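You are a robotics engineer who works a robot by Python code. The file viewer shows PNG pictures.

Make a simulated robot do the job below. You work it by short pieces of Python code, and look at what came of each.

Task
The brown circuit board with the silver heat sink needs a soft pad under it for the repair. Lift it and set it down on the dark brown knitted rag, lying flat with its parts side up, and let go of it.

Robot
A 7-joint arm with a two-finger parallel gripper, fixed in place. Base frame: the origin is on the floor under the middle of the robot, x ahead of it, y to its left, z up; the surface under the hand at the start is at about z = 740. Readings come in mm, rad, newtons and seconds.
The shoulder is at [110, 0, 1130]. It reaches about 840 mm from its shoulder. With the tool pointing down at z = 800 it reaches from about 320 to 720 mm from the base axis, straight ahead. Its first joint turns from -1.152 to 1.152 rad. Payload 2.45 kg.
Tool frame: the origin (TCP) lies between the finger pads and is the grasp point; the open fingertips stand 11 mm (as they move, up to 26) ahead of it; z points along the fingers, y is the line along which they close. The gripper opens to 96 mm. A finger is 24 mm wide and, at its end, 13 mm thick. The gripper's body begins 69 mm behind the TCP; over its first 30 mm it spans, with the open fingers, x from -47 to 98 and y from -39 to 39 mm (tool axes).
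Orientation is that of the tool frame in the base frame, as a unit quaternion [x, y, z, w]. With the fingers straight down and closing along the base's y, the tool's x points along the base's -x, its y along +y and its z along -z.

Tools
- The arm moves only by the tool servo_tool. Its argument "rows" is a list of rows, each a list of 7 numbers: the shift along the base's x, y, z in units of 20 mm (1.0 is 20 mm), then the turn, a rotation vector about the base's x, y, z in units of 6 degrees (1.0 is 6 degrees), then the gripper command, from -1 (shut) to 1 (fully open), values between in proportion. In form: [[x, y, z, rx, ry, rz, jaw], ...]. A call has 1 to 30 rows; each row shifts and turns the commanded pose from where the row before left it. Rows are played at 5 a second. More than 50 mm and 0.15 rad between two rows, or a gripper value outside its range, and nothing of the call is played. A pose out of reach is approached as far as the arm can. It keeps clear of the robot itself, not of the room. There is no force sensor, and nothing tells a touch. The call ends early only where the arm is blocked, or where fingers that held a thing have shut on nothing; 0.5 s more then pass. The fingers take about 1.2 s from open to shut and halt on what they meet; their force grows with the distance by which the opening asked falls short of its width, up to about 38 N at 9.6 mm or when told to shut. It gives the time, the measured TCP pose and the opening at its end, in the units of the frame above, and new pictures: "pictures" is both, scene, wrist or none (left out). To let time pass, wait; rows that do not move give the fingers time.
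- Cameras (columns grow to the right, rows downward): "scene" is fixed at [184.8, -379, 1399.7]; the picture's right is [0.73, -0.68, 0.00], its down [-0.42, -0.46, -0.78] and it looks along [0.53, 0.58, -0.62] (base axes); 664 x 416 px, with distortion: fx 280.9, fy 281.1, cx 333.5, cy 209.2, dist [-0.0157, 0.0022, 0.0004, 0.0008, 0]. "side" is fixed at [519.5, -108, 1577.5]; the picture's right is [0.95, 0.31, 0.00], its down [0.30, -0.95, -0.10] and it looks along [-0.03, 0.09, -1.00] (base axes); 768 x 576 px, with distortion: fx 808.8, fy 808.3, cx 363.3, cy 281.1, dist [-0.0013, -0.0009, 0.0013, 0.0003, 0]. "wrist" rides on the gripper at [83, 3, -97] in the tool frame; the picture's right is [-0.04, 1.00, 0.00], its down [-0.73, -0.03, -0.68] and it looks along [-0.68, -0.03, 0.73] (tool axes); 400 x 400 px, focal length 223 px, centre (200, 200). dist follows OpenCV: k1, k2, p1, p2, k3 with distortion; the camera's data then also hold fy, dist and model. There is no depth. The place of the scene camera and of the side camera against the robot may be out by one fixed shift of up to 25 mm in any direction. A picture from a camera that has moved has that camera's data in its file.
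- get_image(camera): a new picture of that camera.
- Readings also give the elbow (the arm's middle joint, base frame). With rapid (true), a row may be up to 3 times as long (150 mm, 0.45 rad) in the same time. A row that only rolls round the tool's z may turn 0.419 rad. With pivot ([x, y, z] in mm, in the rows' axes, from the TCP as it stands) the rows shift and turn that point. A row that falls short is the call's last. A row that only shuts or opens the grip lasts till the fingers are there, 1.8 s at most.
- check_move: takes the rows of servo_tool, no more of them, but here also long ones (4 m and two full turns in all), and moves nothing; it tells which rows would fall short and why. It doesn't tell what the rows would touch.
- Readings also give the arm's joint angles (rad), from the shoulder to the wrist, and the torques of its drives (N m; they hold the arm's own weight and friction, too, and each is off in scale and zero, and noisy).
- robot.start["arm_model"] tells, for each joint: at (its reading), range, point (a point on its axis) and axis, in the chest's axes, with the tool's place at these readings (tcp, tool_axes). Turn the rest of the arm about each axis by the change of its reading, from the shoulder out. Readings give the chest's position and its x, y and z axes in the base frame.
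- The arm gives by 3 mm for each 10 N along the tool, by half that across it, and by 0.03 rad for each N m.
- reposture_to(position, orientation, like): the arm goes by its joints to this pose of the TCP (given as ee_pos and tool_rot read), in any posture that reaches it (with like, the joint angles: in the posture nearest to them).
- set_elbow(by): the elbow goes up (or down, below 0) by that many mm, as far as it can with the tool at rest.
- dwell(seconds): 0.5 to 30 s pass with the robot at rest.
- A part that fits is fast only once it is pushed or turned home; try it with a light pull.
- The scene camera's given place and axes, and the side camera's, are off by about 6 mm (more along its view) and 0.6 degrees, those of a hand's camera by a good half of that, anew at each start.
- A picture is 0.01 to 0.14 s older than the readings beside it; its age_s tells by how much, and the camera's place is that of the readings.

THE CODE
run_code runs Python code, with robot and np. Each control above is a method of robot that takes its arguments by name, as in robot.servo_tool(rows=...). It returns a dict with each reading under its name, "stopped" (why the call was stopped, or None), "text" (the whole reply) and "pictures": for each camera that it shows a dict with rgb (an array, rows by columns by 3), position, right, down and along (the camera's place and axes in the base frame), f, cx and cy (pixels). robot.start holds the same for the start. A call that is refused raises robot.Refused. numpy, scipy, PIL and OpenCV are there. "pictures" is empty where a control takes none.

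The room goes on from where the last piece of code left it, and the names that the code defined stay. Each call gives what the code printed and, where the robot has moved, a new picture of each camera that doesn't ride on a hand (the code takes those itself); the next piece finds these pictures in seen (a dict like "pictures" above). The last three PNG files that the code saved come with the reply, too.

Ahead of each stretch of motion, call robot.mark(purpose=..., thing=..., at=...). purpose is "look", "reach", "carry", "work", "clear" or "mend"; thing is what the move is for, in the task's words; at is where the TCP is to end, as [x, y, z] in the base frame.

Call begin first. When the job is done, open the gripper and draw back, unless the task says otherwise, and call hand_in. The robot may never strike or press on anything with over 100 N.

Request:
begin()

```text
The code runs in /workdir/runs/start0.
clock: 0.0
ee_pos: [433.3, -46.2, 970.6]
tool_rot: [0.0, 1.0, 0.0, 0.0]
width: 96.0
joint angles: [0.148, 0.363, 0.002, 2.199, -0.002, 0.578, -0.145]
joint torques: [0.16, -7.69, 0.08, -3.63, -0.01, 0.01, -0.05]
elbow: [249.3, -23.0, 1419.0]
chest position: [109.3, 1.2, 1130.4]
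chest axes: [[1.0, 0.0, 0.0], [0.0, 1.0, 0.0], [0.0, 0.0, 1.0]]
at 0 s; pictures: scene, side
```

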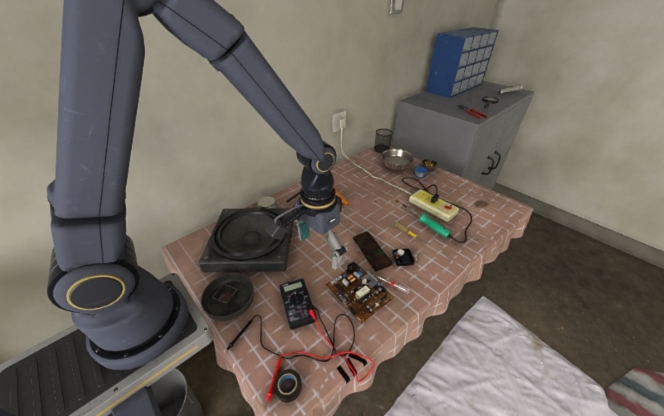

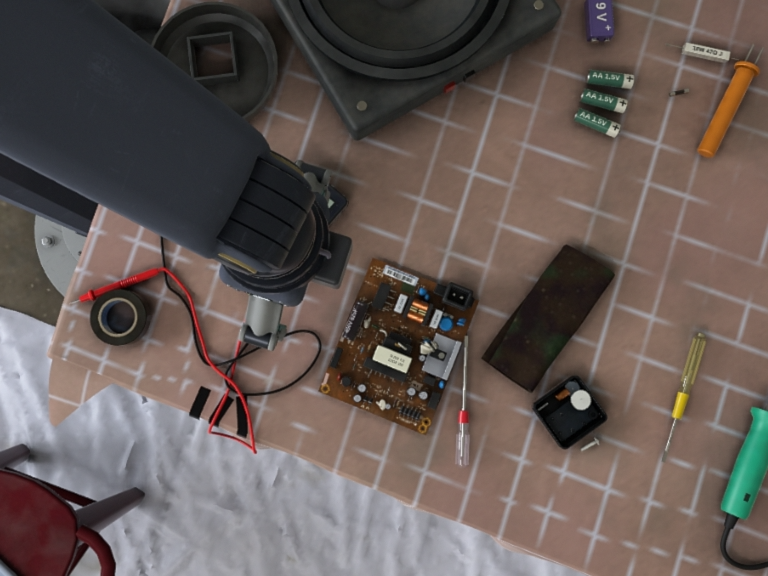

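```python
import cv2, numpy as np
from PIL import Image
print(robot.start.keys())
print(robot.start['arm_model'])
P={}
for c in ['scene','side','wrist']:
    r=robot.get_image(camera=c)
    P[c]=r['pictures'][c]
    print(c,{k:v for k,v in P[c].items() if k!='rgb'})
def crop(p,x0,y0,x1,y1,s,name):
    im=Image.fromarray(p['rgb']).crop((x0,y0,x1,y1)).resize(((x1-x0)*s,(y1-y0)*s),Image.BICUBIC); im.save(name)
crop(P['side'],300,220,640,480,4,'a.png')
crop(P['scene'],300,210,440,330,8,'b.png')
crop(P['wrist'],0,0,400,400,3,'c.png')
```

```text
dict_keys(['stopped', 'text', 'clock', 'ee_pos', 'tool_rot', 'width', 'joint angles', 'joint torques', 'elbow', 'chest position', 'chest axes', 'pictures', 'arm_model'])
{'at': [0.14835, 0.36373, 0.00209, 2.19946, -0.0014, 0.5784, -0.14521], 'range': [[-1.11701, 1.11701], [-1.46608, 2.05949], [-2.56563, 2.56563], [0.03491, 2.56563], [-2.86234, 2.86234], [-2.00713, 2.00713], [-3.00197, 3.00197]], 'point': [[0.0, 0.0, -116.0], [0.0, 0.0, 0.0], [34.0, -5.1, 90.4], [139.2, -20.7, 291.4], [213.7, -31.7, 226.9], [323.2, -47.7, 57.4], [323.2, -47.7, -7.6]], 'axis': [[0.0, 0.0, -1.0], [0.1478, 0.989, 0.0], [0.3519, -0.0526, 0.9346], [0.1459, 0.9893, 0.0007], [0.5409, -0.0791, -0.8373], [0.1447, 0.9895, 0.0], [0.0, 0.0, -1.0]], 'slides': [False, False, False, False, False, False, False], 'tcp': [323.2, -47.7, -159.2], 'tool_axes': [[-1.0, -0.0001, 0.0], [-0.0001, 1.0, 0.0], [0.0, 0.0, -1.0]]}
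scene {'position': array([ 184.8, -379. , 1399.7]), 'right': array([ 0.7348, -0.6783,  0.    ]), 'down': array([-0.4207, -0.4558, -0.7844]), 'along': array([ 0.532 ,  0.5764, -0.6203]), 'f': 280.9, 'cx': 333.5, 'cy': 209.2, 'fy': 281.1, 'dist': array([-0.0157,  0.0022,  0.0004,  0.0008,  0.    ]), 'model': 'radial', 'age_s': 0.13}
side {'position': array([ 519.5, -108. , 1577.5]), 'right': array([0.9523, 0.3053, 0.    ]), 'down': array([ 0.3038, -0.9476, -0.0991]), 'along': array([-0.0302,  0.0944, -0.9951]), 'f': 808.8, 'cx': 363.3, 'cy': 281.1, 'fy': 808.3, 'dist': array([-0.0013, -0.0009,  0.0013,  0.0003,  0.    ]), 'model': 'radial', 'age_s': 0.101}
wrist {'position': array([ 350.3,  -44. , 1068.8]), 'right': array([ 4.160e-02,  9.991e-01, -4.000e-04]), 'down': array([ 0.7344, -0.0303,  0.6781]), 'along': array([ 0.6775, -0.0285, -0.735 ]), 'f': 223.1, 'cx': 200.0, 'cy': 200.0, 'age_s': 0.131}
at 0 s; pictures: a.png, b.png, c.png
```

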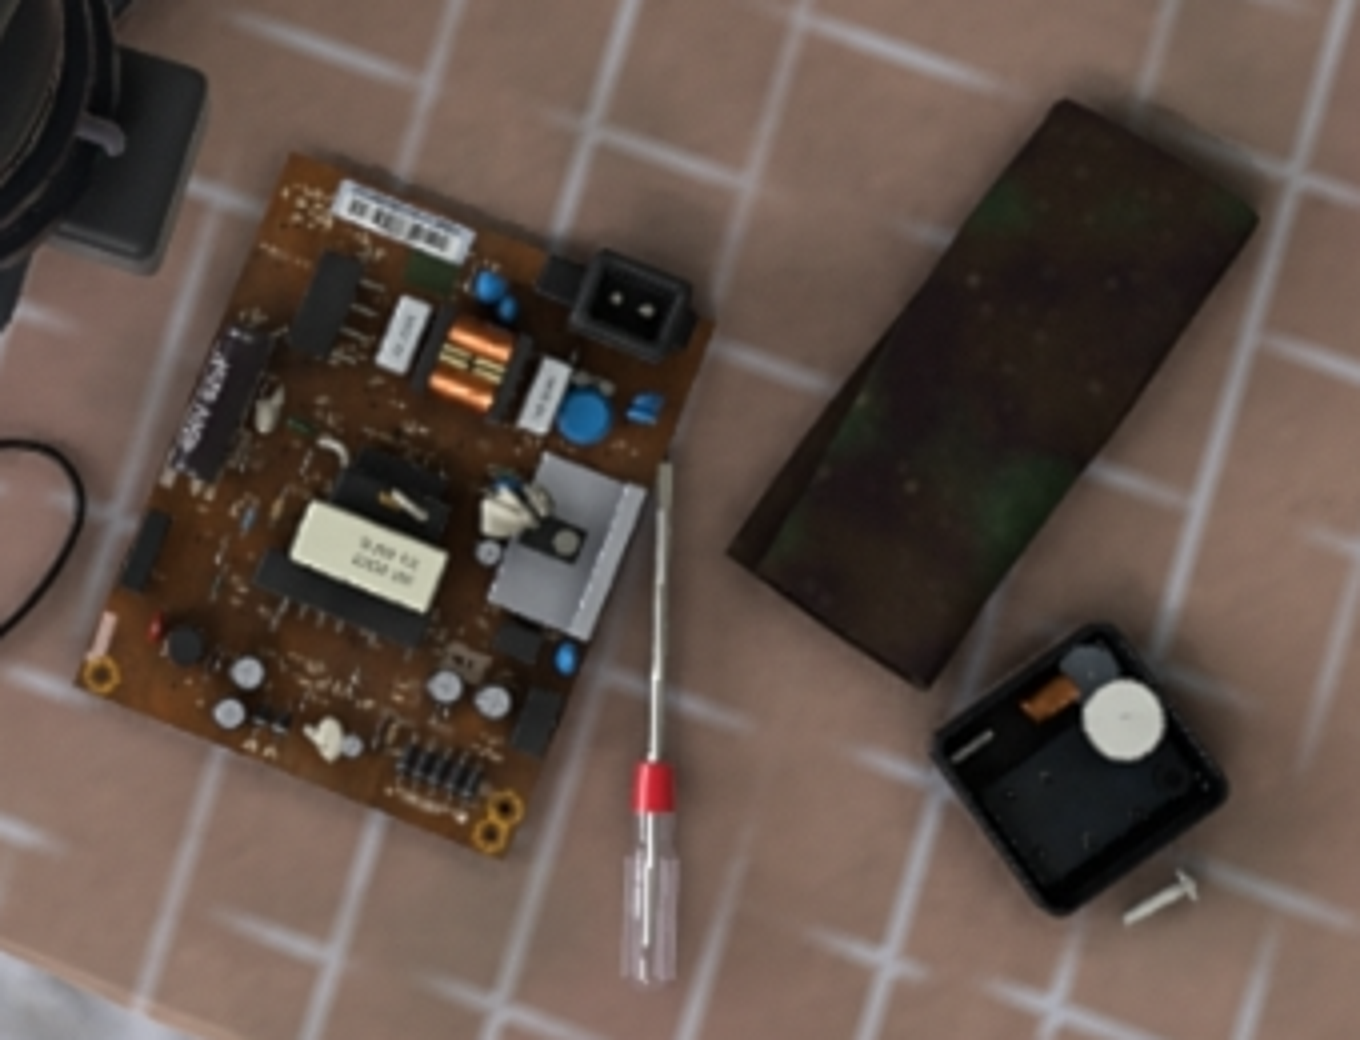

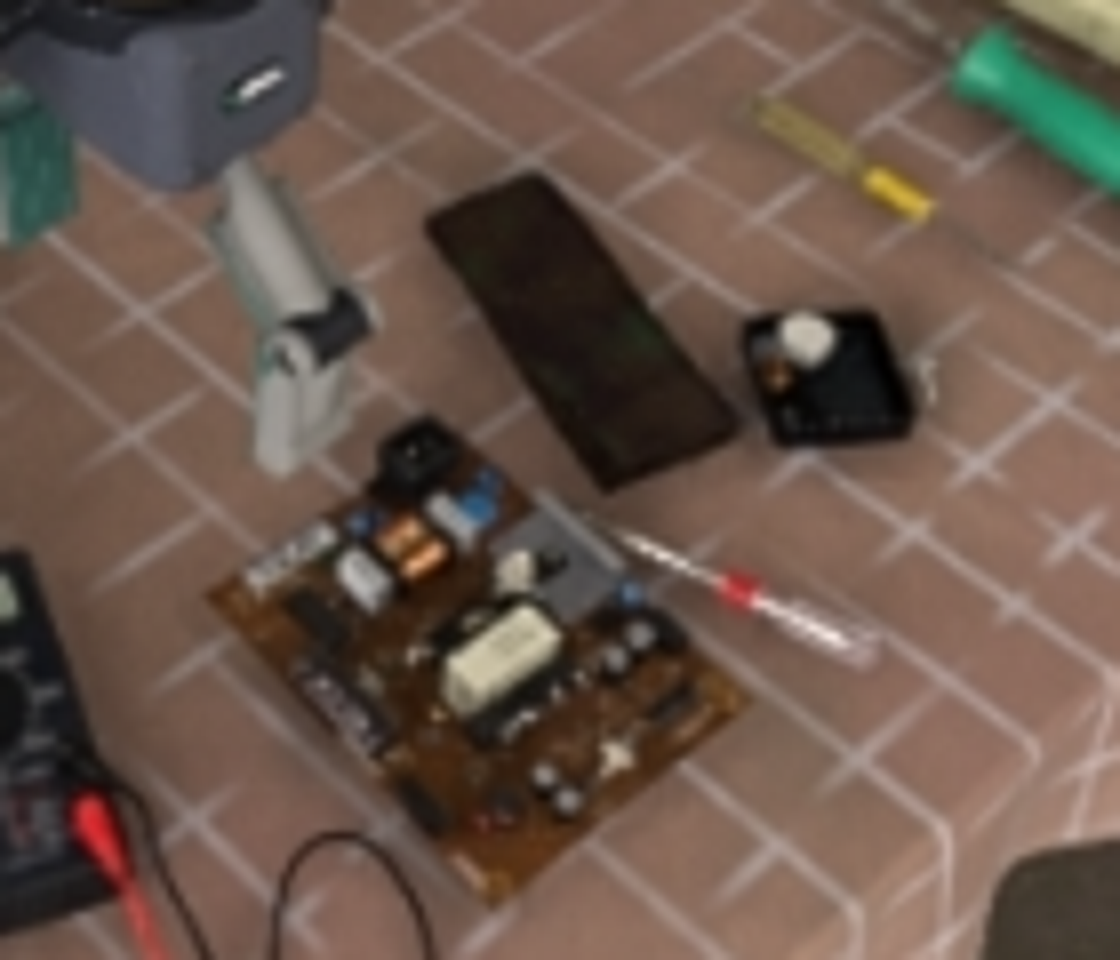

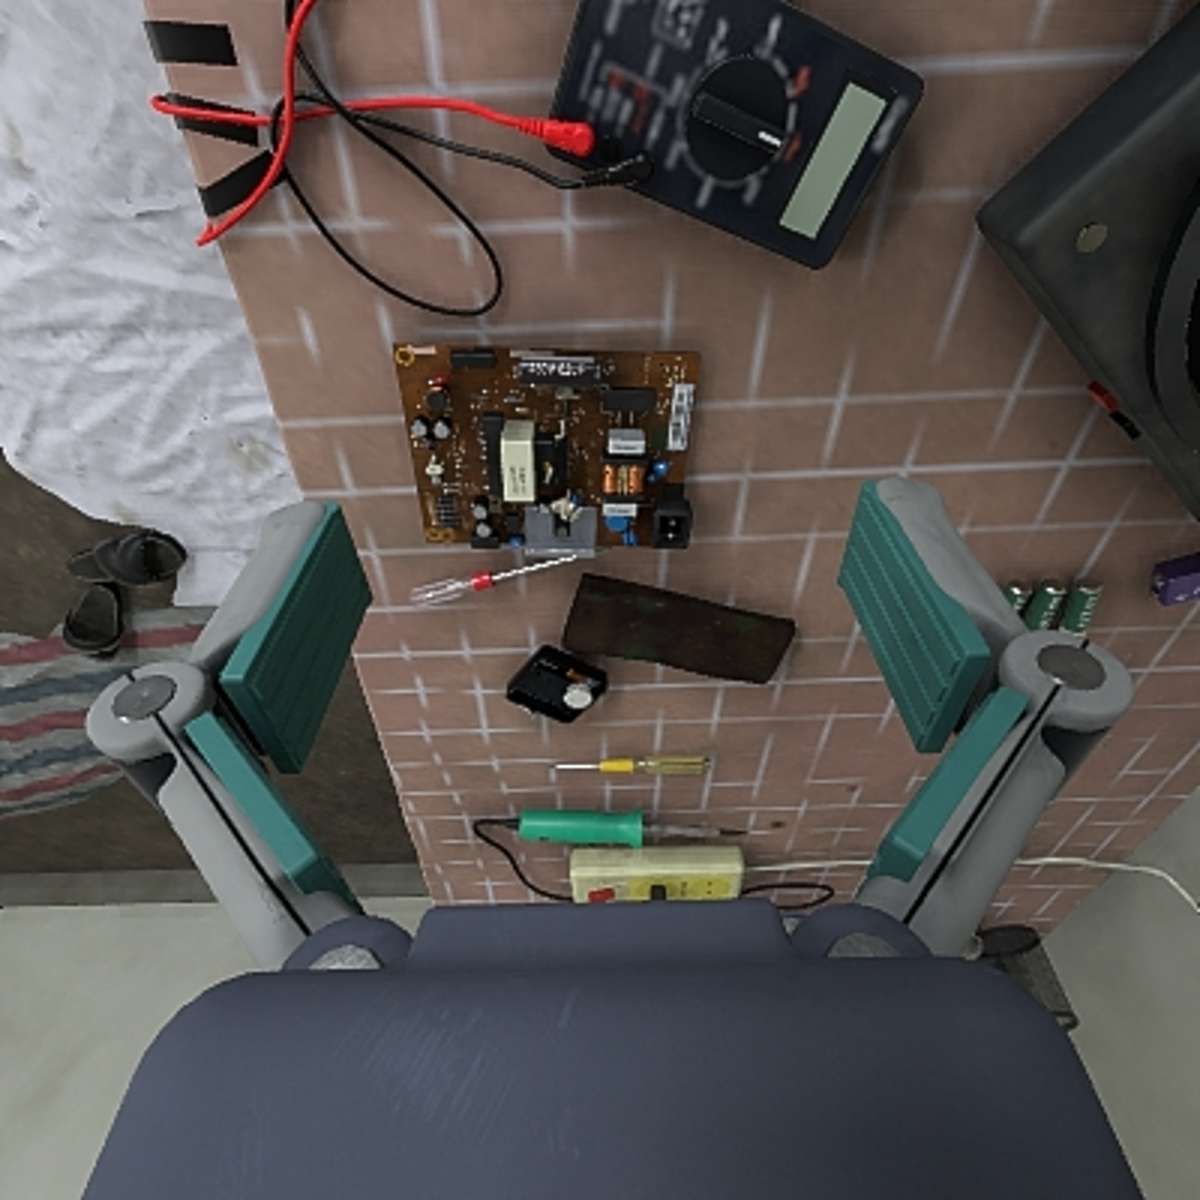

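```python
def ray(p,u,v):
    if 'dist' in p:
        K=np.array([[p['f'],0,p['cx']],[0,p.get('fy',p['f']),p['cy']],[0,0,1]])
        x,y=cv2.undistortPoints(np.array([[[u,v]]],float),K,np.array(p['dist']))[0,0]
    else:
        x=(u-p['cx'])/p['f'];y=(v-p['cy'])/p['f']
    d=np.array(p['along'])+x*np.array(p['right'])+y*np.array(p['down'])
    return np.array(p['position'],float),d/np.linalg.norm(d)
def onz(p,u,v,z):
    o,d=ray(p,u,v);return o+d*(z-o[2])/d[2]
def proj(p,X):
    d=np.array(X,float)-p['position']
    x=d@p['right']/(d@p['along']);y=d@p['down']/(d@p['along'])
    if 'dist' in p:
        k1,k2,p1,p2,k3=p['dist'];r2=x*x+y*y
        k=1+k1*r2+k2*r2*r2
        x,y=x*k+2*p1*x*y+p2*(r2+2*x*x),y*k+p1*(r2+2*y*y)+2*p2*x*y
    return np.array([p['cx']+p['f']*x,p['cy']+p.get('fy',p['f'])*y])
def tri(obs):
    A=np.zeros((3,3));b=np.zeros(3);R=[]
    for p,u,v in obs:
        o,d=ray(p,u,v);M=np.eye(3)-np.outer(d,d);A+=M;b+=M@o;R.append((M,o))
    X=np.linalg.solve(A,b)
    return X.round(1),[round(float(np.linalg.norm(M@(X-o))),1) for M,o in R]
S=lambda x,y:(P['side'],300+x/4-.5,220+y/4-.5)
C=lambda x,y:(P['scene'],300+x/8-.5,210+y/8-.5)
W=lambda x,y:(P['wrist'],x/3-.5,y/3-.5)
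pts={'b_TL':[S(293,153),C(205,597),W(701,352)],
'b_BL':[S(77,685),C(495,905),W(394,343)],
'b_BR':[S(503,858),C(755,698),W(427,545)],
'b_TR':[S(716,320),W(692,547)],
'trafo':[S(368,556),C(503,648),W(517,461)],
'rag_BL':[S(727,552),C(608,491),W(583,574)],
'rag_BR':[S(928,688),C(738,428),W(563,647)],
'rag_TL':[S(1062,98),C(425,222),W(795,620)],
'rag_TR':[S(1260,215),C(537,170),W(768,684)],
'red':[S(654,787),C(738,591),W(481,581)],
'white':[S(1123,720),C(806,337),W(578,695)]}
for k,o in pts.items():
    print(k,tri(o),'SC',tri(o[:2]),'SW',tri([o[0],o[-1]]),'side z740',onz(*o[0],740).round(1),'wrist',onz(*o[-1],740).round(1))
crop(P['wrist'],120,100,280,250,8,'a.png')
crop(P['side'],310,250,490,440,7,'b.png')
crop(P['scene'],150,130,560,416,3,'c.png')
```

```text
b_TL (array([495.3,  -0.9, 737.3]), [1.1, 6.4, 7.0]) SC (array([497.1,  -4.1, 746.9]), [1.3, 1.3]) SW (array([495.4,   1.5, 719.1]), [1.0, 1.0]) side z740 [496.   -2.2 740. ] wrist [ 4.867e+02 -3.000e-01  7.400e+02]
b_BL (array([ 483.7, -151.4,  740.8]), [1.8, 6.2, 7.5]) SC (array([ 486.5, -151.4,  746.8]), [1.9, 1.9]) SW (array([ 482.8, -153.6,  726.3]), [3.1, 3.1]) side z740 [ 485.1 -150.3  740. ] wrist [ 476.  -151.7  740. ]
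b_BR (array([ 602.4, -160.6,  744.9]), [2.3, 4.7, 4.1]) SC (array([ 602.9, -160.3,  749.9]), [2.8, 2.8]) SW (array([ 601.2, -160.5,  741.2]), [2.1, 2.1]) side z740 [ 602.2 -158.7  740. ] wrist [ 601.3 -162.9  740. ]
b_TR (array([614.4,  -3.6, 733.5]), [5.9, 5.9]) SC (array([614.4,  -3.6, 733.5]), [5.9, 5.9]) SW (array([614.4,  -3.6, 733.5]), [5.9, 5.9]) side z740 [613.8 -10.3 740. ] wrist [609.6   1.4 740. ]
trafo (array([545.1, -96.6, 755.5]), [0.7, 7.9, 8.5]) SC (array([546.5, -97.8, 766.9]), [1.8, 1.8]) SW (array([545.7, -97.9, 739.1]), [1.9, 1.9]) side z740 [546.2 -96.  740. ] wrist [544.5 -99.6 740. ]
rag_BL (array([635.5, -67.6, 739.5]), [1.6, 5.9, 4.7]) SC (array([634.3, -69.3, 749.1]), [2.5, 2.5]) SW (array([634.8, -67.3, 733.2]), [0.8, 0.8]) side z740 [634.  -66.8 740. ] wrist [628.8 -67.7 740. ]
rag_BR (array([692.4, -84.9, 747.2]), [0.8, 3.0, 2.5]) SC (array([691.3, -85.5, 752.5]), [1.1, 1.1]) SW (array([692.3, -85. , 744. ]), [0.6, 0.6]) side z740 [693.2 -84.3 740. ] wrist [696.4 -86.  740. ]
rag_TL (array([684.2,  74.7, 740.9]), [2.3, 7.8, 6.6]) SC (array([680.6,  68.1, 757.2]), [1.6, 1.6]) SW (array([684.3,  76.5, 731.7]), [1.6, 1.6]) side z740 [682.9  73.  740. ] wrist [676.1  75.1 740. ]
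rag_TR (array([739.8,  60.7, 747.8]), [3.1, 5.2, 4.8]) SC (array([735.5,  54.9, 760.4]), [0.4, 0.4]) SW (array([739.7,  61.4, 742.8]), [2.7, 2.7]) side z740 [740.7  59.3 740. ] wrist [743.1  65.2 740. ]
red (array([ 632.7, -131.3,  745.9]), [1.7, 4.2, 4.8]) SC (array([ 633.1, -130.8,  751.3]), [1.6, 1.6]) SW (array([ 632.9, -132. ,  740. ]), [2.4, 2.4]) side z740 [ 633.6 -129.8  740. ] wrist [ 632.  -134.3  740. ]
white (array([741.1, -77.5, 752.7]), [1.4, 5.2, 4.1]) SC (array([738.1, -79.1, 762.7]), [1.8, 1.8]) SW (array([741. , -77.6, 747.6]), [0.5, 0.5]) side z740 [743.1 -76.8 740. ] wrist [750.2 -78.8 740. ]
at 0 s; pictures: a.png, b.png, c.png
```

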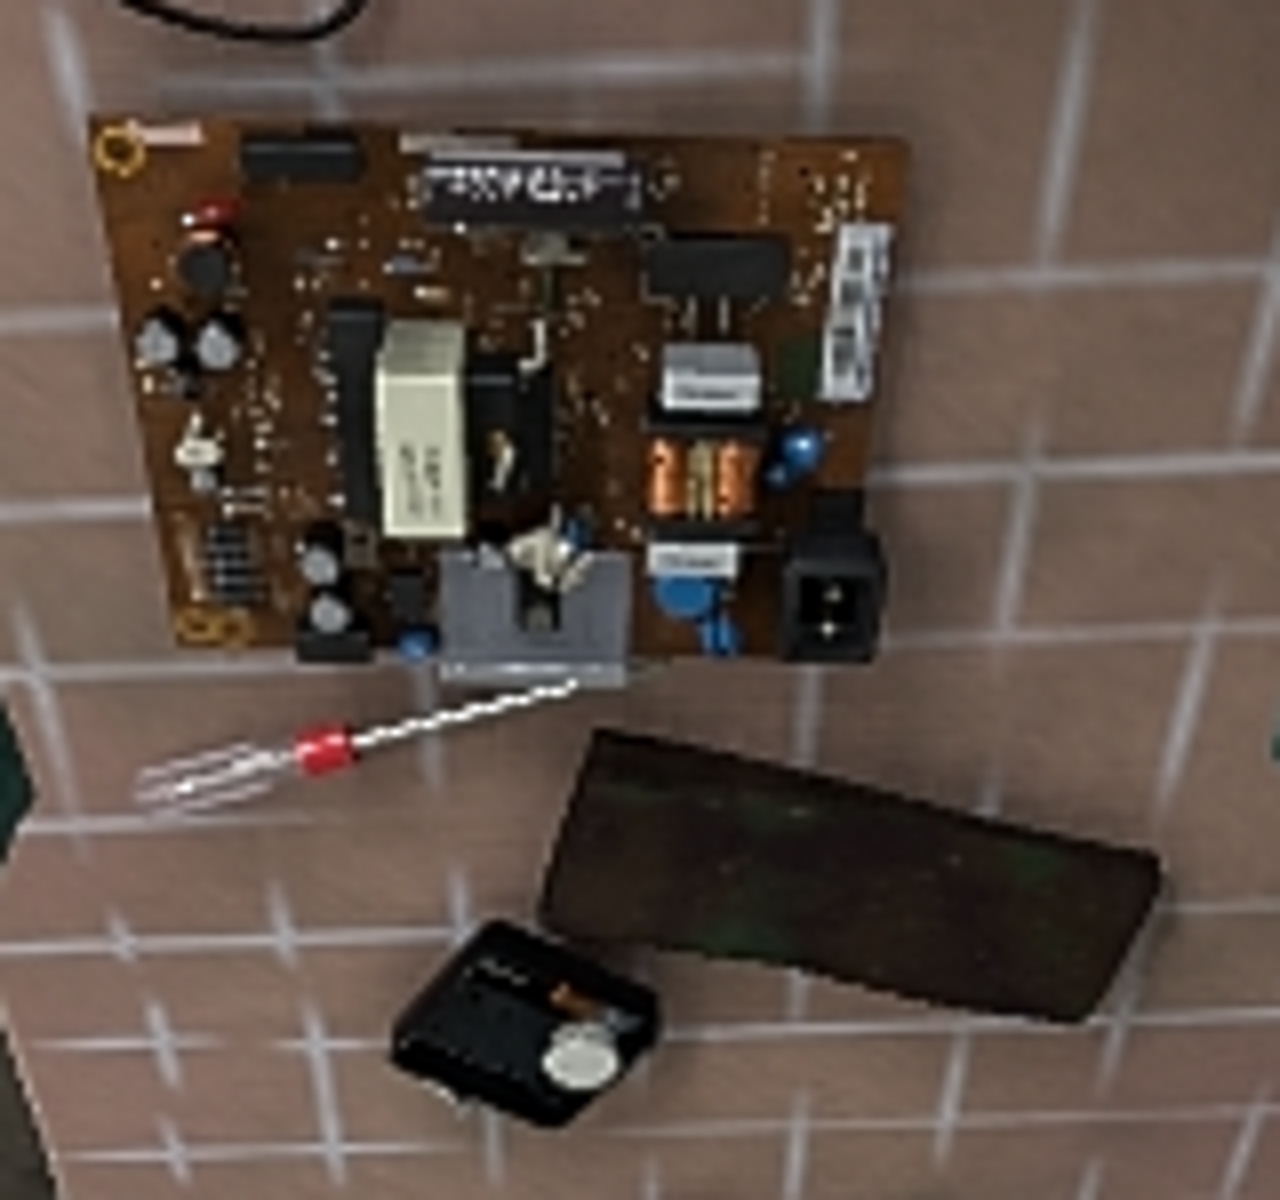

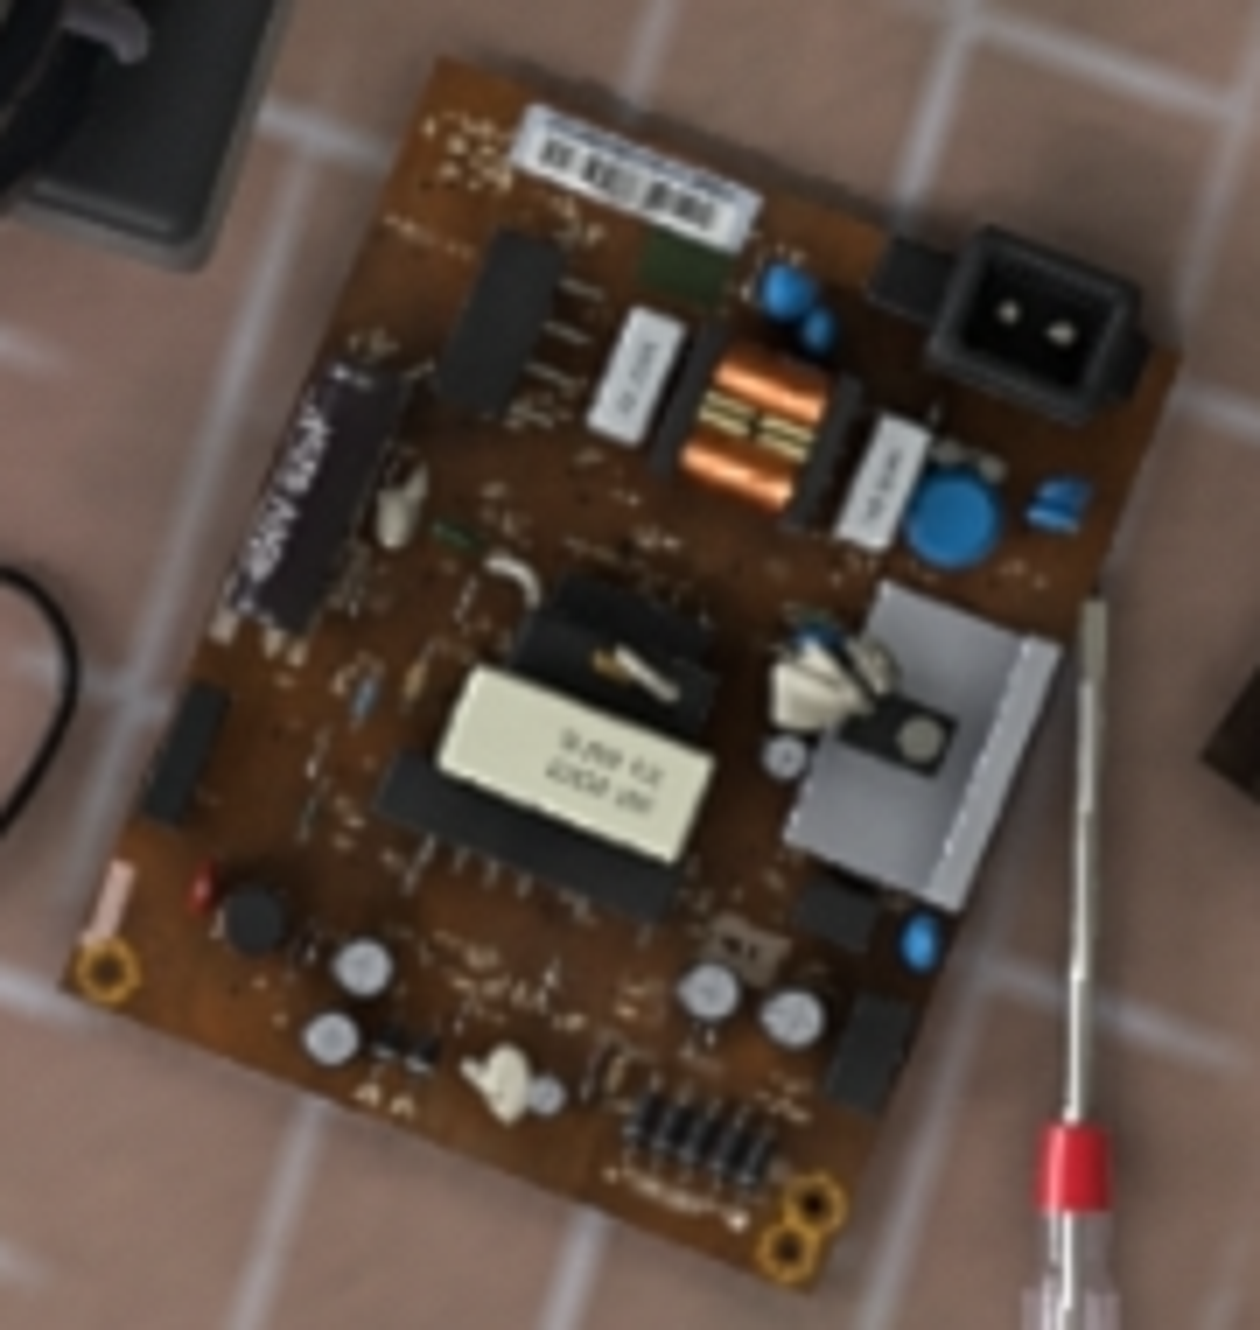

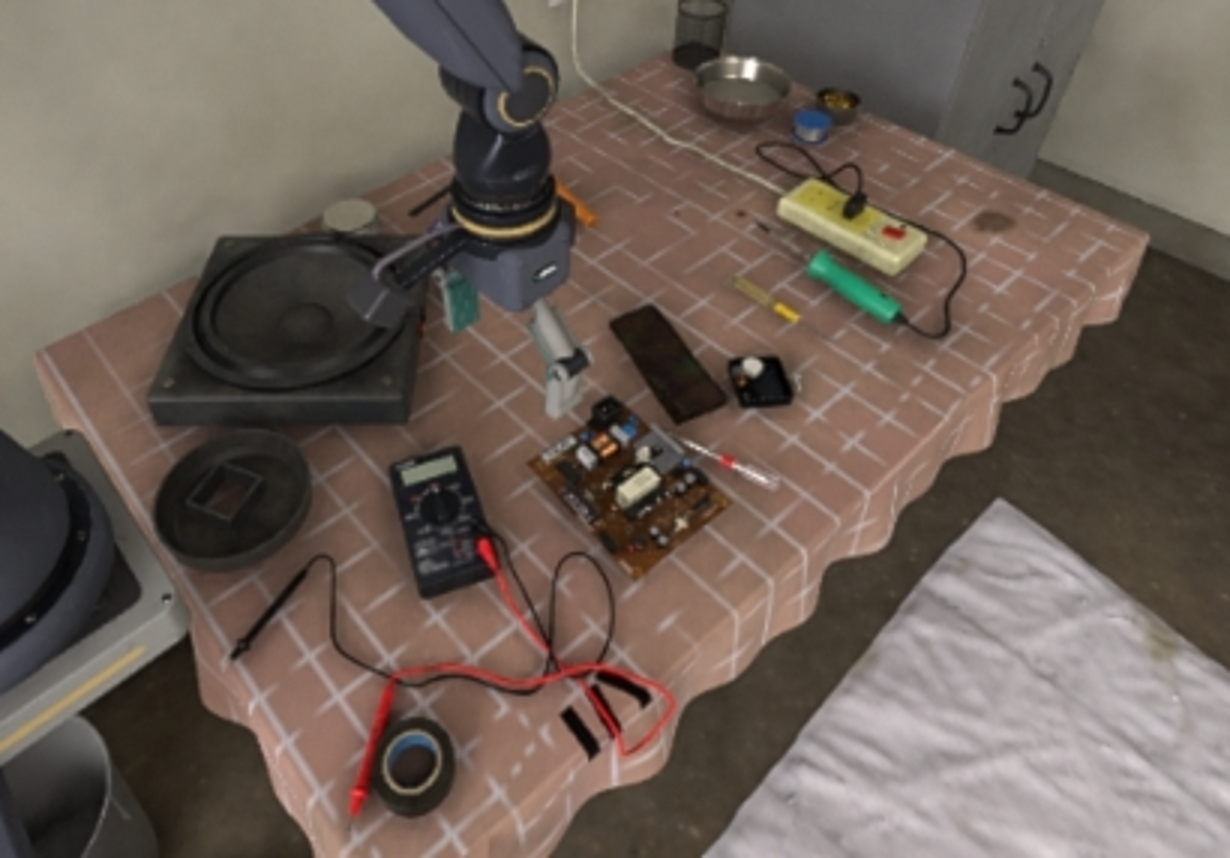

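```python
from scipy.spatial.transform import Rotation as Rot
cmd={'p':np.array(robot.start['ee_pos'],float),'yaw':0.0,'w':96.0}
def jaw(w): return float(np.clip(w/48-1,-1,1))
def ease(t): return 0.5-0.5*np.cos(np.pi*t)
def rows_from(ps,yaws,ws):
    rows=[];p=cmd['p'].copy();y=cmd['yaw']
    for q,a,w in zip(ps,yaws,ws):
        d=(np.array(q)-p)/20
        rows.append([float(d[0]),float(d[1]),float(d[2]),0,0,float((a-y)/6),jaw(w)]);p=np.array(q,float);y=a
    return rows
def play(ps,yaws,ws,pictures='wrist'):
    r=robot.servo_tool(rows=rows_from(ps,yaws,ws),pictures=pictures)
    cmd.update(p=np.array(ps[-1],float),yaw=yaws[-1],w=ws[-1]);print(r['text']);return r
def bez(cp,t):
    cp=[np.array(c,float) for c in cp]
    while len(cp)>1: cp=[a*(1-t)+b*t for a,b in zip(cp,cp[1:])]
    return cp[0]
T=[531,-96,830];n=9
ts=[ease((i+1)/n) for i in range(n)]
ps=[bez([cmd['p'],[520,-90,900],T],t) for t in ts]
yaws=[-4.1*t for t in ts];ws=[96+(40-96)*min(1,(i+1)/7) for i in range(n)]
print(robot.check_move(rows=rows_from(ps,yaws,ws))['text'])
robot.mark(purpose='reach',thing='brown circuit board with the silver heat sink',at=[531,-96,782])
r1=play(ps,yaws,ws)
W1=r1['pictures']['wrist'];print({k:v for k,v in W1.items() if k!='rgb'})
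crop(W1,0,0,400,400,3,'a.png')
```

```text
every row is in reach
clock: 2.3
ee_pos: [531.9, -97.5, 830.7]
tool_rot: [0.037, 0.999, -0.001, -0.001]
width: 39.5
joint angles: [0.213, 0.929, -0.014, 1.752, 0.019, 0.463, -0.166]
joint torques: [0.63, -11.84, -0.03, -2.83, -0.08, -0.08, -0.06]
elbow: [377.7, -58.1, 1302.2]
joints allow a turn about the tool's z of: [4.014, -3.665]
chest position: [109.3, 1.2, 1130.4]
chest axes: [[1.0, 0.0, 0.0], [0.0, 1.0, 0.0], [0.0, 0.0, 1.0]]
{'position': array([448.4, -86.3, 927.8]), 'right': array([ 1.138e-01,  9.935e-01, -4.000e-04]), 'down': array([ 0.7306, -0.0834,  0.6777]), 'along': array([ 0.6732, -0.0773, -0.7354]), 'f': 223.1, 'cx': 200.0, 'cy': 200.0, 'age_s': 0.12}
at 2 s; pictures: scene, side, a.png
```

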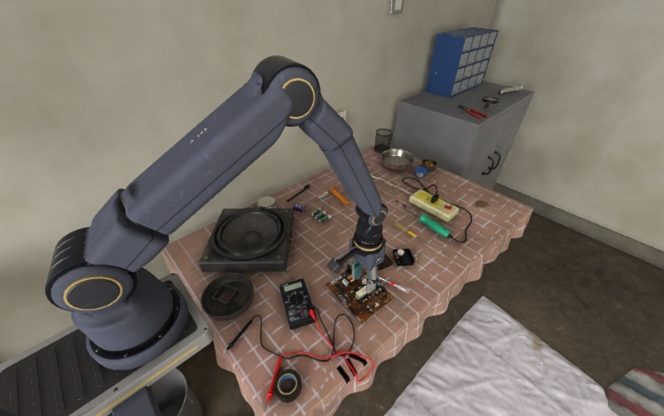

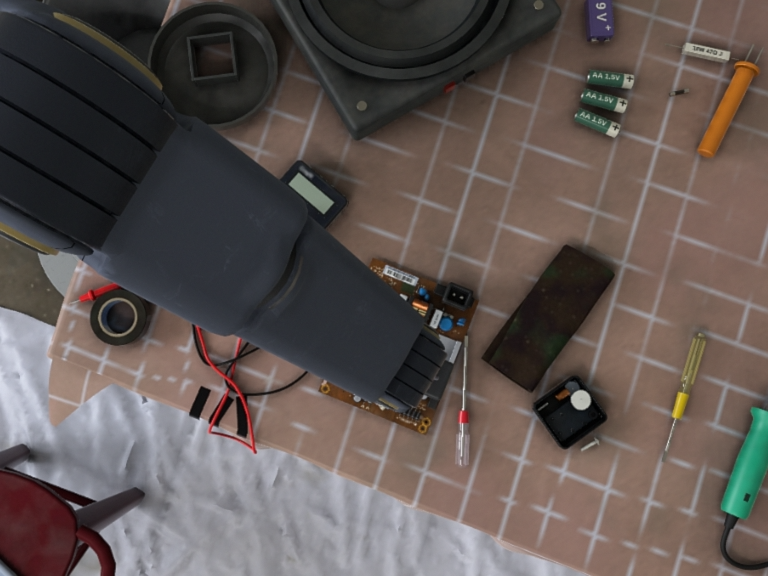

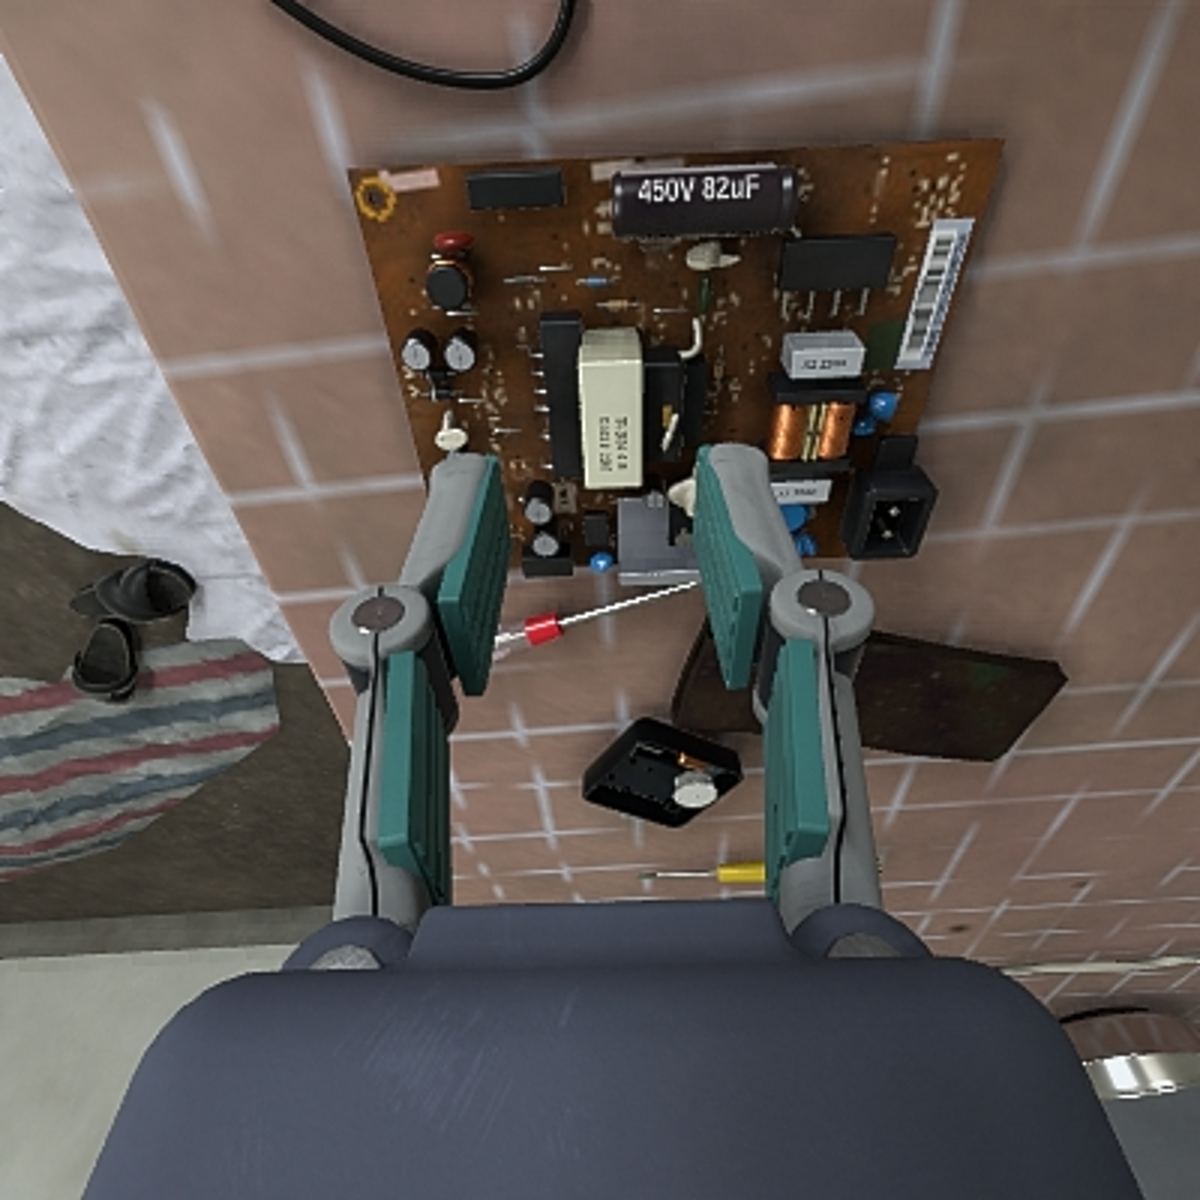

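```python
def avg(cam,n=5):
    L=[robot.get_image(camera=cam)['pictures'][cam] for i in range(n)]
    p=dict(L[-1]);p['rgb']=np.mean([l['rgb'].astype(float) for l in L],0).round().astype(np.uint8);return p
def cropg(p,x0,y0,x1,y1,s,name,g=0.6):
    a=(255*(p['rgb']/255.)**g).astype(np.uint8)
    Image.fromarray(a).crop((x0,y0,x1,y1)).resize(((x1-x0)*s,(y1-y0)*s),Image.BICUBIC).save(name)
W1=avg('wrist',4);C1=avg('scene',4);W0=P['wrist']
print(W1['position'],W1['along'])
cropg(W1,165,95,255,185,12,'a.png')
cropg(W0,150,128,204,182,20,'b.png')
cropg(C1,325,250,397,322,15,'c.png')
```

```text
[448.4 -86.3 927.8] [ 0.6732 -0.0773 -0.7354]
at 2 s; pictures: a.png, b.png, c.png
```

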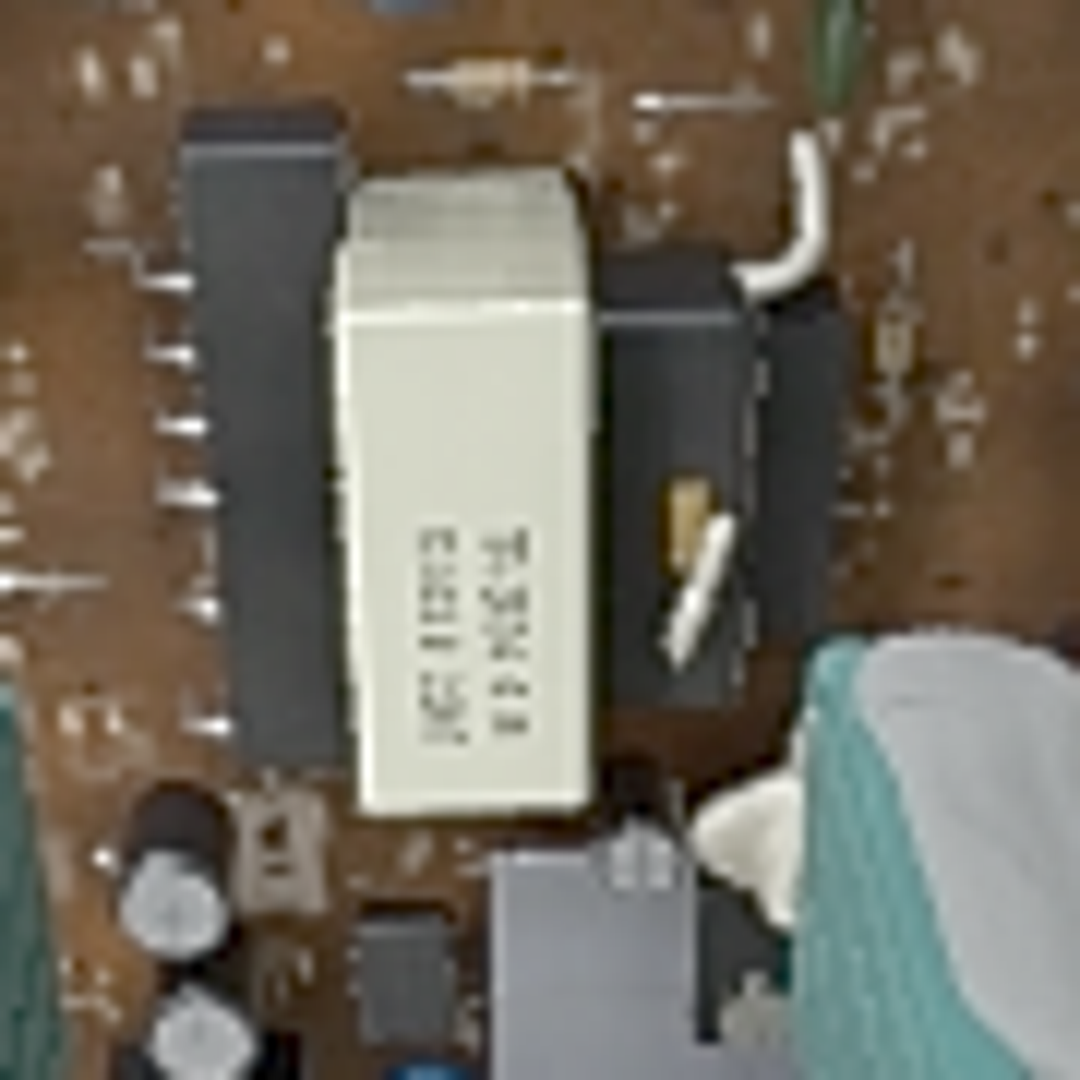

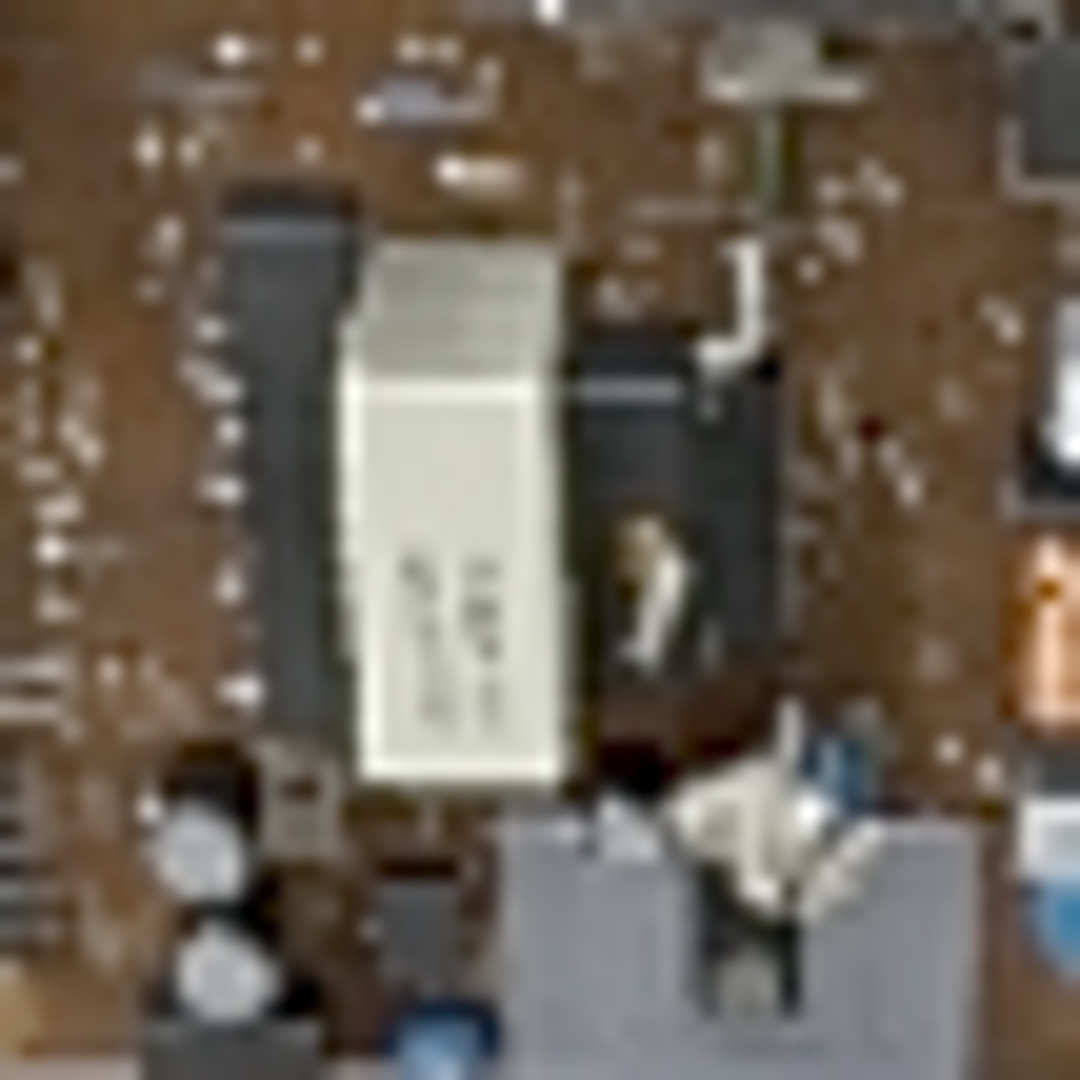

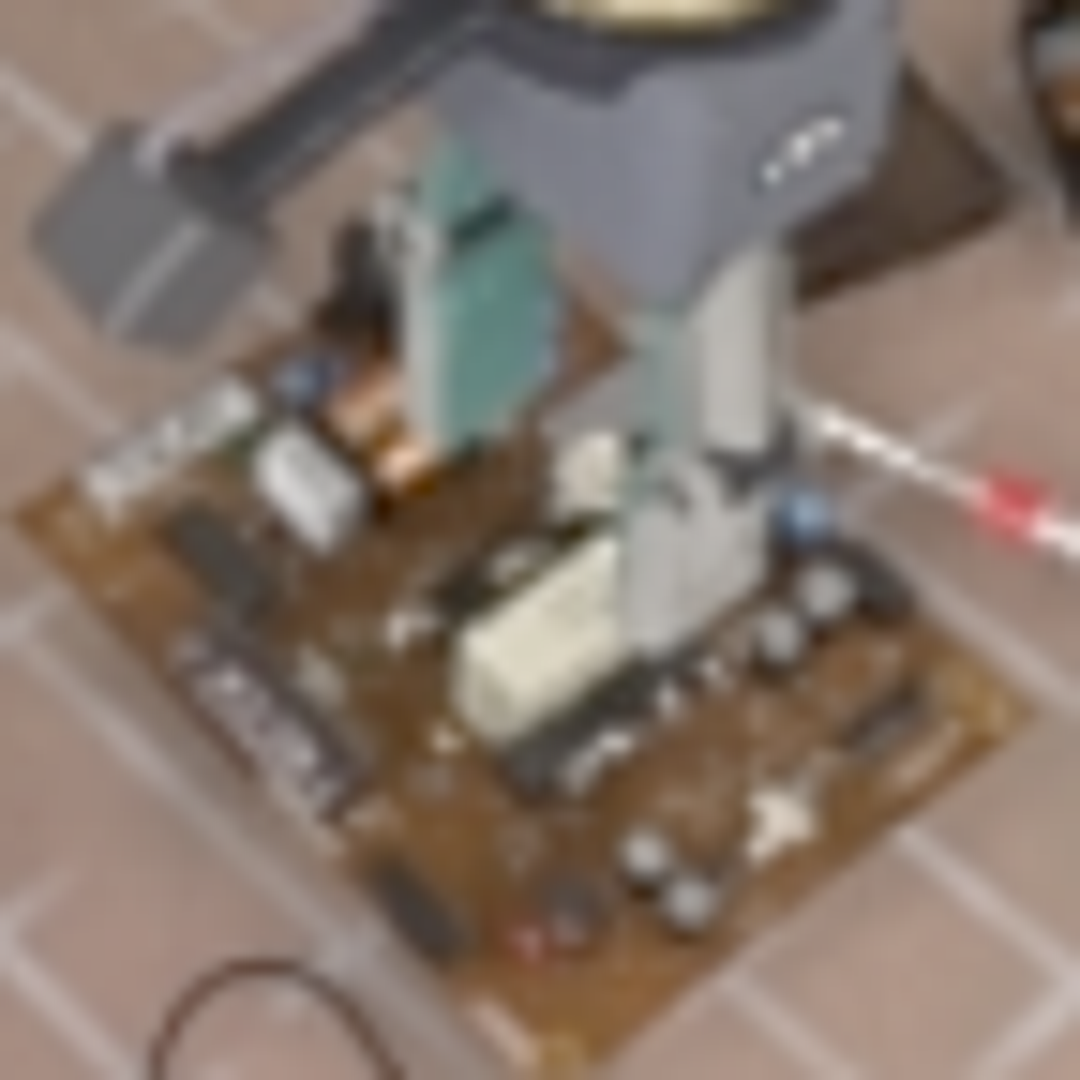

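```python
from scipy.optimize import least_squares
cams0={'S':P['side'],'C':P['scene'],'W0':W0,'W1':W1}
def mk(c,x0,y0,s): return lambda x,y:(c,x0+x/s-.5,y0+y/s-.5)
s4=mk('S',300,220,4);s7=mk('S',310,250,7);s1=mk('S',0.5,0.5,1);c8=mk('C',300,210,8);c15=mk('C',325,250,15)
# wrist centre (200,200): continuous coords
def mw(c,x0,y0,s): return lambda x,y:(c,x0+x/s,y0+y/s)
a3=mw('W0',0,0,3);a8=mw('W0',120,100,8);a20=mw('W0',150,128,20);b3=mw('W1',0,0,3);b12=mw('W1',165,95,12)
obs={'b_TL':[s7(442,56),c15(10,515),a8(910,137),b3(1004,139)],
'b_BL':[s7(62,990),c8(495,905),a8(88,117),b3(348,169)],
'b_BR':[s7(805,1295),c15(1040,710),a8(176,648)],
'ring':[s7(106,971),a8(119,151),b3(374,198)],
't_nl':[s7(437,768),a20(342,385),b12(335,312)],
't_nr':[s7(478,665),a20(556,383),b12(592,303),c15(458,635)],
't_fl':[s7(672,864),a20(358,782),b12(360,815)],
't_fr':[s7(714,760),a20(564,782),b12(590,808)],
'cap1':[s7(363,967),a8(218,345),b3(460,354),c15(645,857)],
'cap2':[s7(331,1038),a8(159,343),b3(416,355),c15(690,902)],
'cap3':[s7(709,991),a20(198,853),b12(174,908),c15(780,637)],
'cap4':[s7(792,1019),a20(226,974),b12(203,1037),c15(828,588)],
'blue1':[s7(920,942),a8(416,643),b3(601,562),c15(805,515)],
'blue2':[s7(786,291),a8(800,447),b3(882,405),c15(303,378)],
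'red':[s4(654,787),c8(738,591),a8(325,751),b3(544,630)],
'white':[s4(1123,720),c8(806,337),a8(581,1063),b3(695,794)],
'rag_TL':[s4(1062,98),c8(425,218),a8(1158,856),b3(1058,661)],
'rag_TR':[s4(1260,215),c8(537,170),a8(1085,1023),b3(996,761)],
'rag_BR':[s4(928,688),c8(738,425),a8(540,918),b3(671,716)],
'rag_BL':[s4(727,552),c8(608,491),a8(595,732)],
'base_nl':[s7(376,808),a20(222,230),b12(183,150)],
'base_fl':[s7(655,925),a20(265,735),b12(237,765)],
'blk_nr':[s7(535,607),a20(690,388),b12(750,316)],
'blk_fr':[s7(718,680),a20(700,680),b12(738,705)],
'wire_a':[s7(618,652),a20(680,565),b12(724,518)],
'wire_b':[s7(677,697),a20(643,662),b12(675,662)],
'pin1':[s7(1008,311),a8(833,594),b3(893,512)],
'pin2':[s7(1061,331),a8(828,627),b3(886,535)],
'x2':[s7(635,376),a8(712,394),b3(826,363)],
'ct':[s1(362,105),a3(1090,237)],
}
names=list(obs)
def adj(p,dt,dr):
    q=dict(p);R=Rot.from_rotvec(dr).as_matrix();q['position']=np.array(p['position'])+dt
    for k in('right','down','along'):q[k]=R@np.array(p[k])
    return q
def build(x):
    c={}
    c['S']=adj(cams0['S'],x[0:3]+x[3:6],x[6:9]);c['C']=adj(cams0['C'],x[0:3]+x[9:12],x[12:15])
    i=21
    for k in [k for k in cams0 if k[0]=='W']:
        B=np.array([cams0[k][a] for a in('right','down','along')]).T
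        c[k]=adj(cams0[k],B@x[15:18]+x[i:i+3],B@x[18:21]+x[i+3:i+6]);i+=6
    return c,i
def BA():
    global names
    names=list(obs)
    nW=len([k for k in cams0 if k[0]=='W'])
    sig=np.array([12]*3+[4]*3+[.007]*3+[4]*3+[.007]*3+[2]*3+[.004]*3+([.5]*3+[.0015]*3)*nW)
    X0=[tri([(cams0[c],u,v) for c,u,v in obs[n]])[0] for n in names]
    def res(x):
        c,i=build(x);r=list(x[:i]/sig);X=x[i:].reshape(-1,3)
        for n,Xn in zip(names,X):
            for k,u,v in obs[n]: r+=list((proj(c[k],Xn)-[u,v])/0.4)
        return np.array(r)
    sol=least_squares(res,np.r_[np.zeros(len(sig)),np.ravel(X0)],loss='soft_l1',x_scale='jac')
    c,i=build(sol.x);X=dict(zip(names,sol.x[i:].reshape(-1,3)))
    sd=np.sqrt(np.diag(np.linalg.inv(sol.jac.T@sol.jac)))[i:].reshape(-1,3)
    print(sol.x[:i].round(3),sol.cost)
    for n,s in zip(names,sd): print(n,X[n].round(1),s.round(1),[round(float(np.linalg.norm(proj(c[k],X[n])-[u,v])),1) for k,u,v in obs[n]])
    return c,X
np.set_printoptions(suppress=True,linewidth=160)
cams,X=BA()
cropg(W1,130,130,280,250,8,'a.png')
```

```text
[-9.379  9.557  5.471  0.208 -0.675  1.635 -0.006  0.002  0.001 -1.064  1.614 -0.989 -0.007  0.004  0.    -0.06   0.108  0.289  0.001  0.006  0.003 -0.105
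  0.049 -0.138  0.001  0.001  0.     0.119 -0.063  0.129  0.    -0.001 -0.   ] 31.19863051828071
b_TL [484.8   2.4 746.7] [2.3 2.4 2.7] [0.3, 0.2, 0.5, 0.1]
b_BL [ 473.7 -146.4  747.3] [2.2 2.3 2.7] [0.3, 0.4, 0.0, 0.3]
b_BR [ 590.6 -155.   751.6] [2.4 2.4 2.9] [0.2, 0.4, 0.2]
ring [ 479.5 -141.7  749.4] [2.2 2.3 2.8] [0.1, 0.1, 0.1]
t_nl [516.4 -98.4 767.8] [2.3 2.3 2.7] [0.4, 0.5, 0.2]
t_nr [517.5 -82.6 767.8] [2.3 2.3 2.6] [0.3, 0.4, 0.0, 0.3]
t_fl [ 552.6 -101.5  767.7] [2.3 2.3 2.6] [0.0, 0.2, 0.1]
t_fr [553.9 -85.3 767.5] [2.3 2.3 2.6] [0.2, 0.2, 0.1]
cap1 [ 515.1 -129.5  756.4] [2.3 2.3 2.6] [0.1, 0.1, 0.1, 0.2]
cap2 [ 513.8 -140.6  757.1] [2.3 2.3 2.6] [0.1, 0.1, 0.1, 0.2]
cap3 [ 563.6 -117.2  760.7] [2.4 2.3 2.6] [0.1, 0.1, 0.2, 0.4]
cap4 [ 576.2 -117.2  760.6] [2.4 2.3 2.6] [0.2, 0.1, 0.2, 0.3]
blue1 [ 591.1 -101.2  753.4] [2.4 2.4 2.6] [0.1, 0.2, 0.2, 0.1]
blue2 [544.  -16.6 753.6] [2.3 2.4 2.6] [0.2, 0.3, 0.1, 0.2]
red [ 622.1 -125.7  752.3] [2.5 2.4 2.7] [0.3, 0.4, 0.4, 0.2]
white [728.5 -72.8 760.8] [2.8 2.6 2.8] [0.1, 0.2, 0.2, 0.1]
rag_TL [672.2  77.4 745.3] [2.7 2.7 3. ] [0.0, 1.7, 0.3, 0.3]
rag_TR [726.8  63.4 755.1] [2.9 2.7 3. ] [1.7, 0.3, 0.3, 0.4]
rag_BR [681.4 -80.3 751.3] [2.7 2.5 2.8] [0.2, 0.7, 0.3, 0.6]
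rag_BL [623.2 -62.8 747.6] [2.5 2.4 2.9] [0.2, 0.4, 0.2]
base_nl [ 509.7 -107.2  756.5] [2.3 2.3 2.8] [0.2, 0.1, 0.1]
base_fl [ 553.4 -110.6  758.4] [2.3 2.3 2.6] [0.0, 0.3, 0.1]
blk_nr [522.9 -72.4 760. ] [2.3 2.3 2.7] [0.1, 0.2, 0.0]
blk_fr [551.4 -74.1 759.9] [2.3 2.3 2.7] [0.0, 1.1, 0.2]
wire_a [536.2 -74.7 761.5] [2.3 2.3 2.7] [0.1, 0.7, 0.2]
wire_b [546.4 -78.4 761.8] [2.3 2.3 2.6] [0.1, 0.1, 0.1]
pin1 [575.6 -10.3 761.4] [2.4 2.4 2.6] [0.2, 0.2, 0.3]
pin2 [583.8 -11.  762. ] [2.4 2.4 2.6] [0.5, 0.1, 0.4]
x2 [526.6 -35.7 760.7] [2.3 2.3 2.6] [0.1, 0.6, 0.2]
ct [428.7 141.7 788.4] [2.4 2.7 3.1] [0.0, 0.0]
at 2 s; pictures: a.png
```

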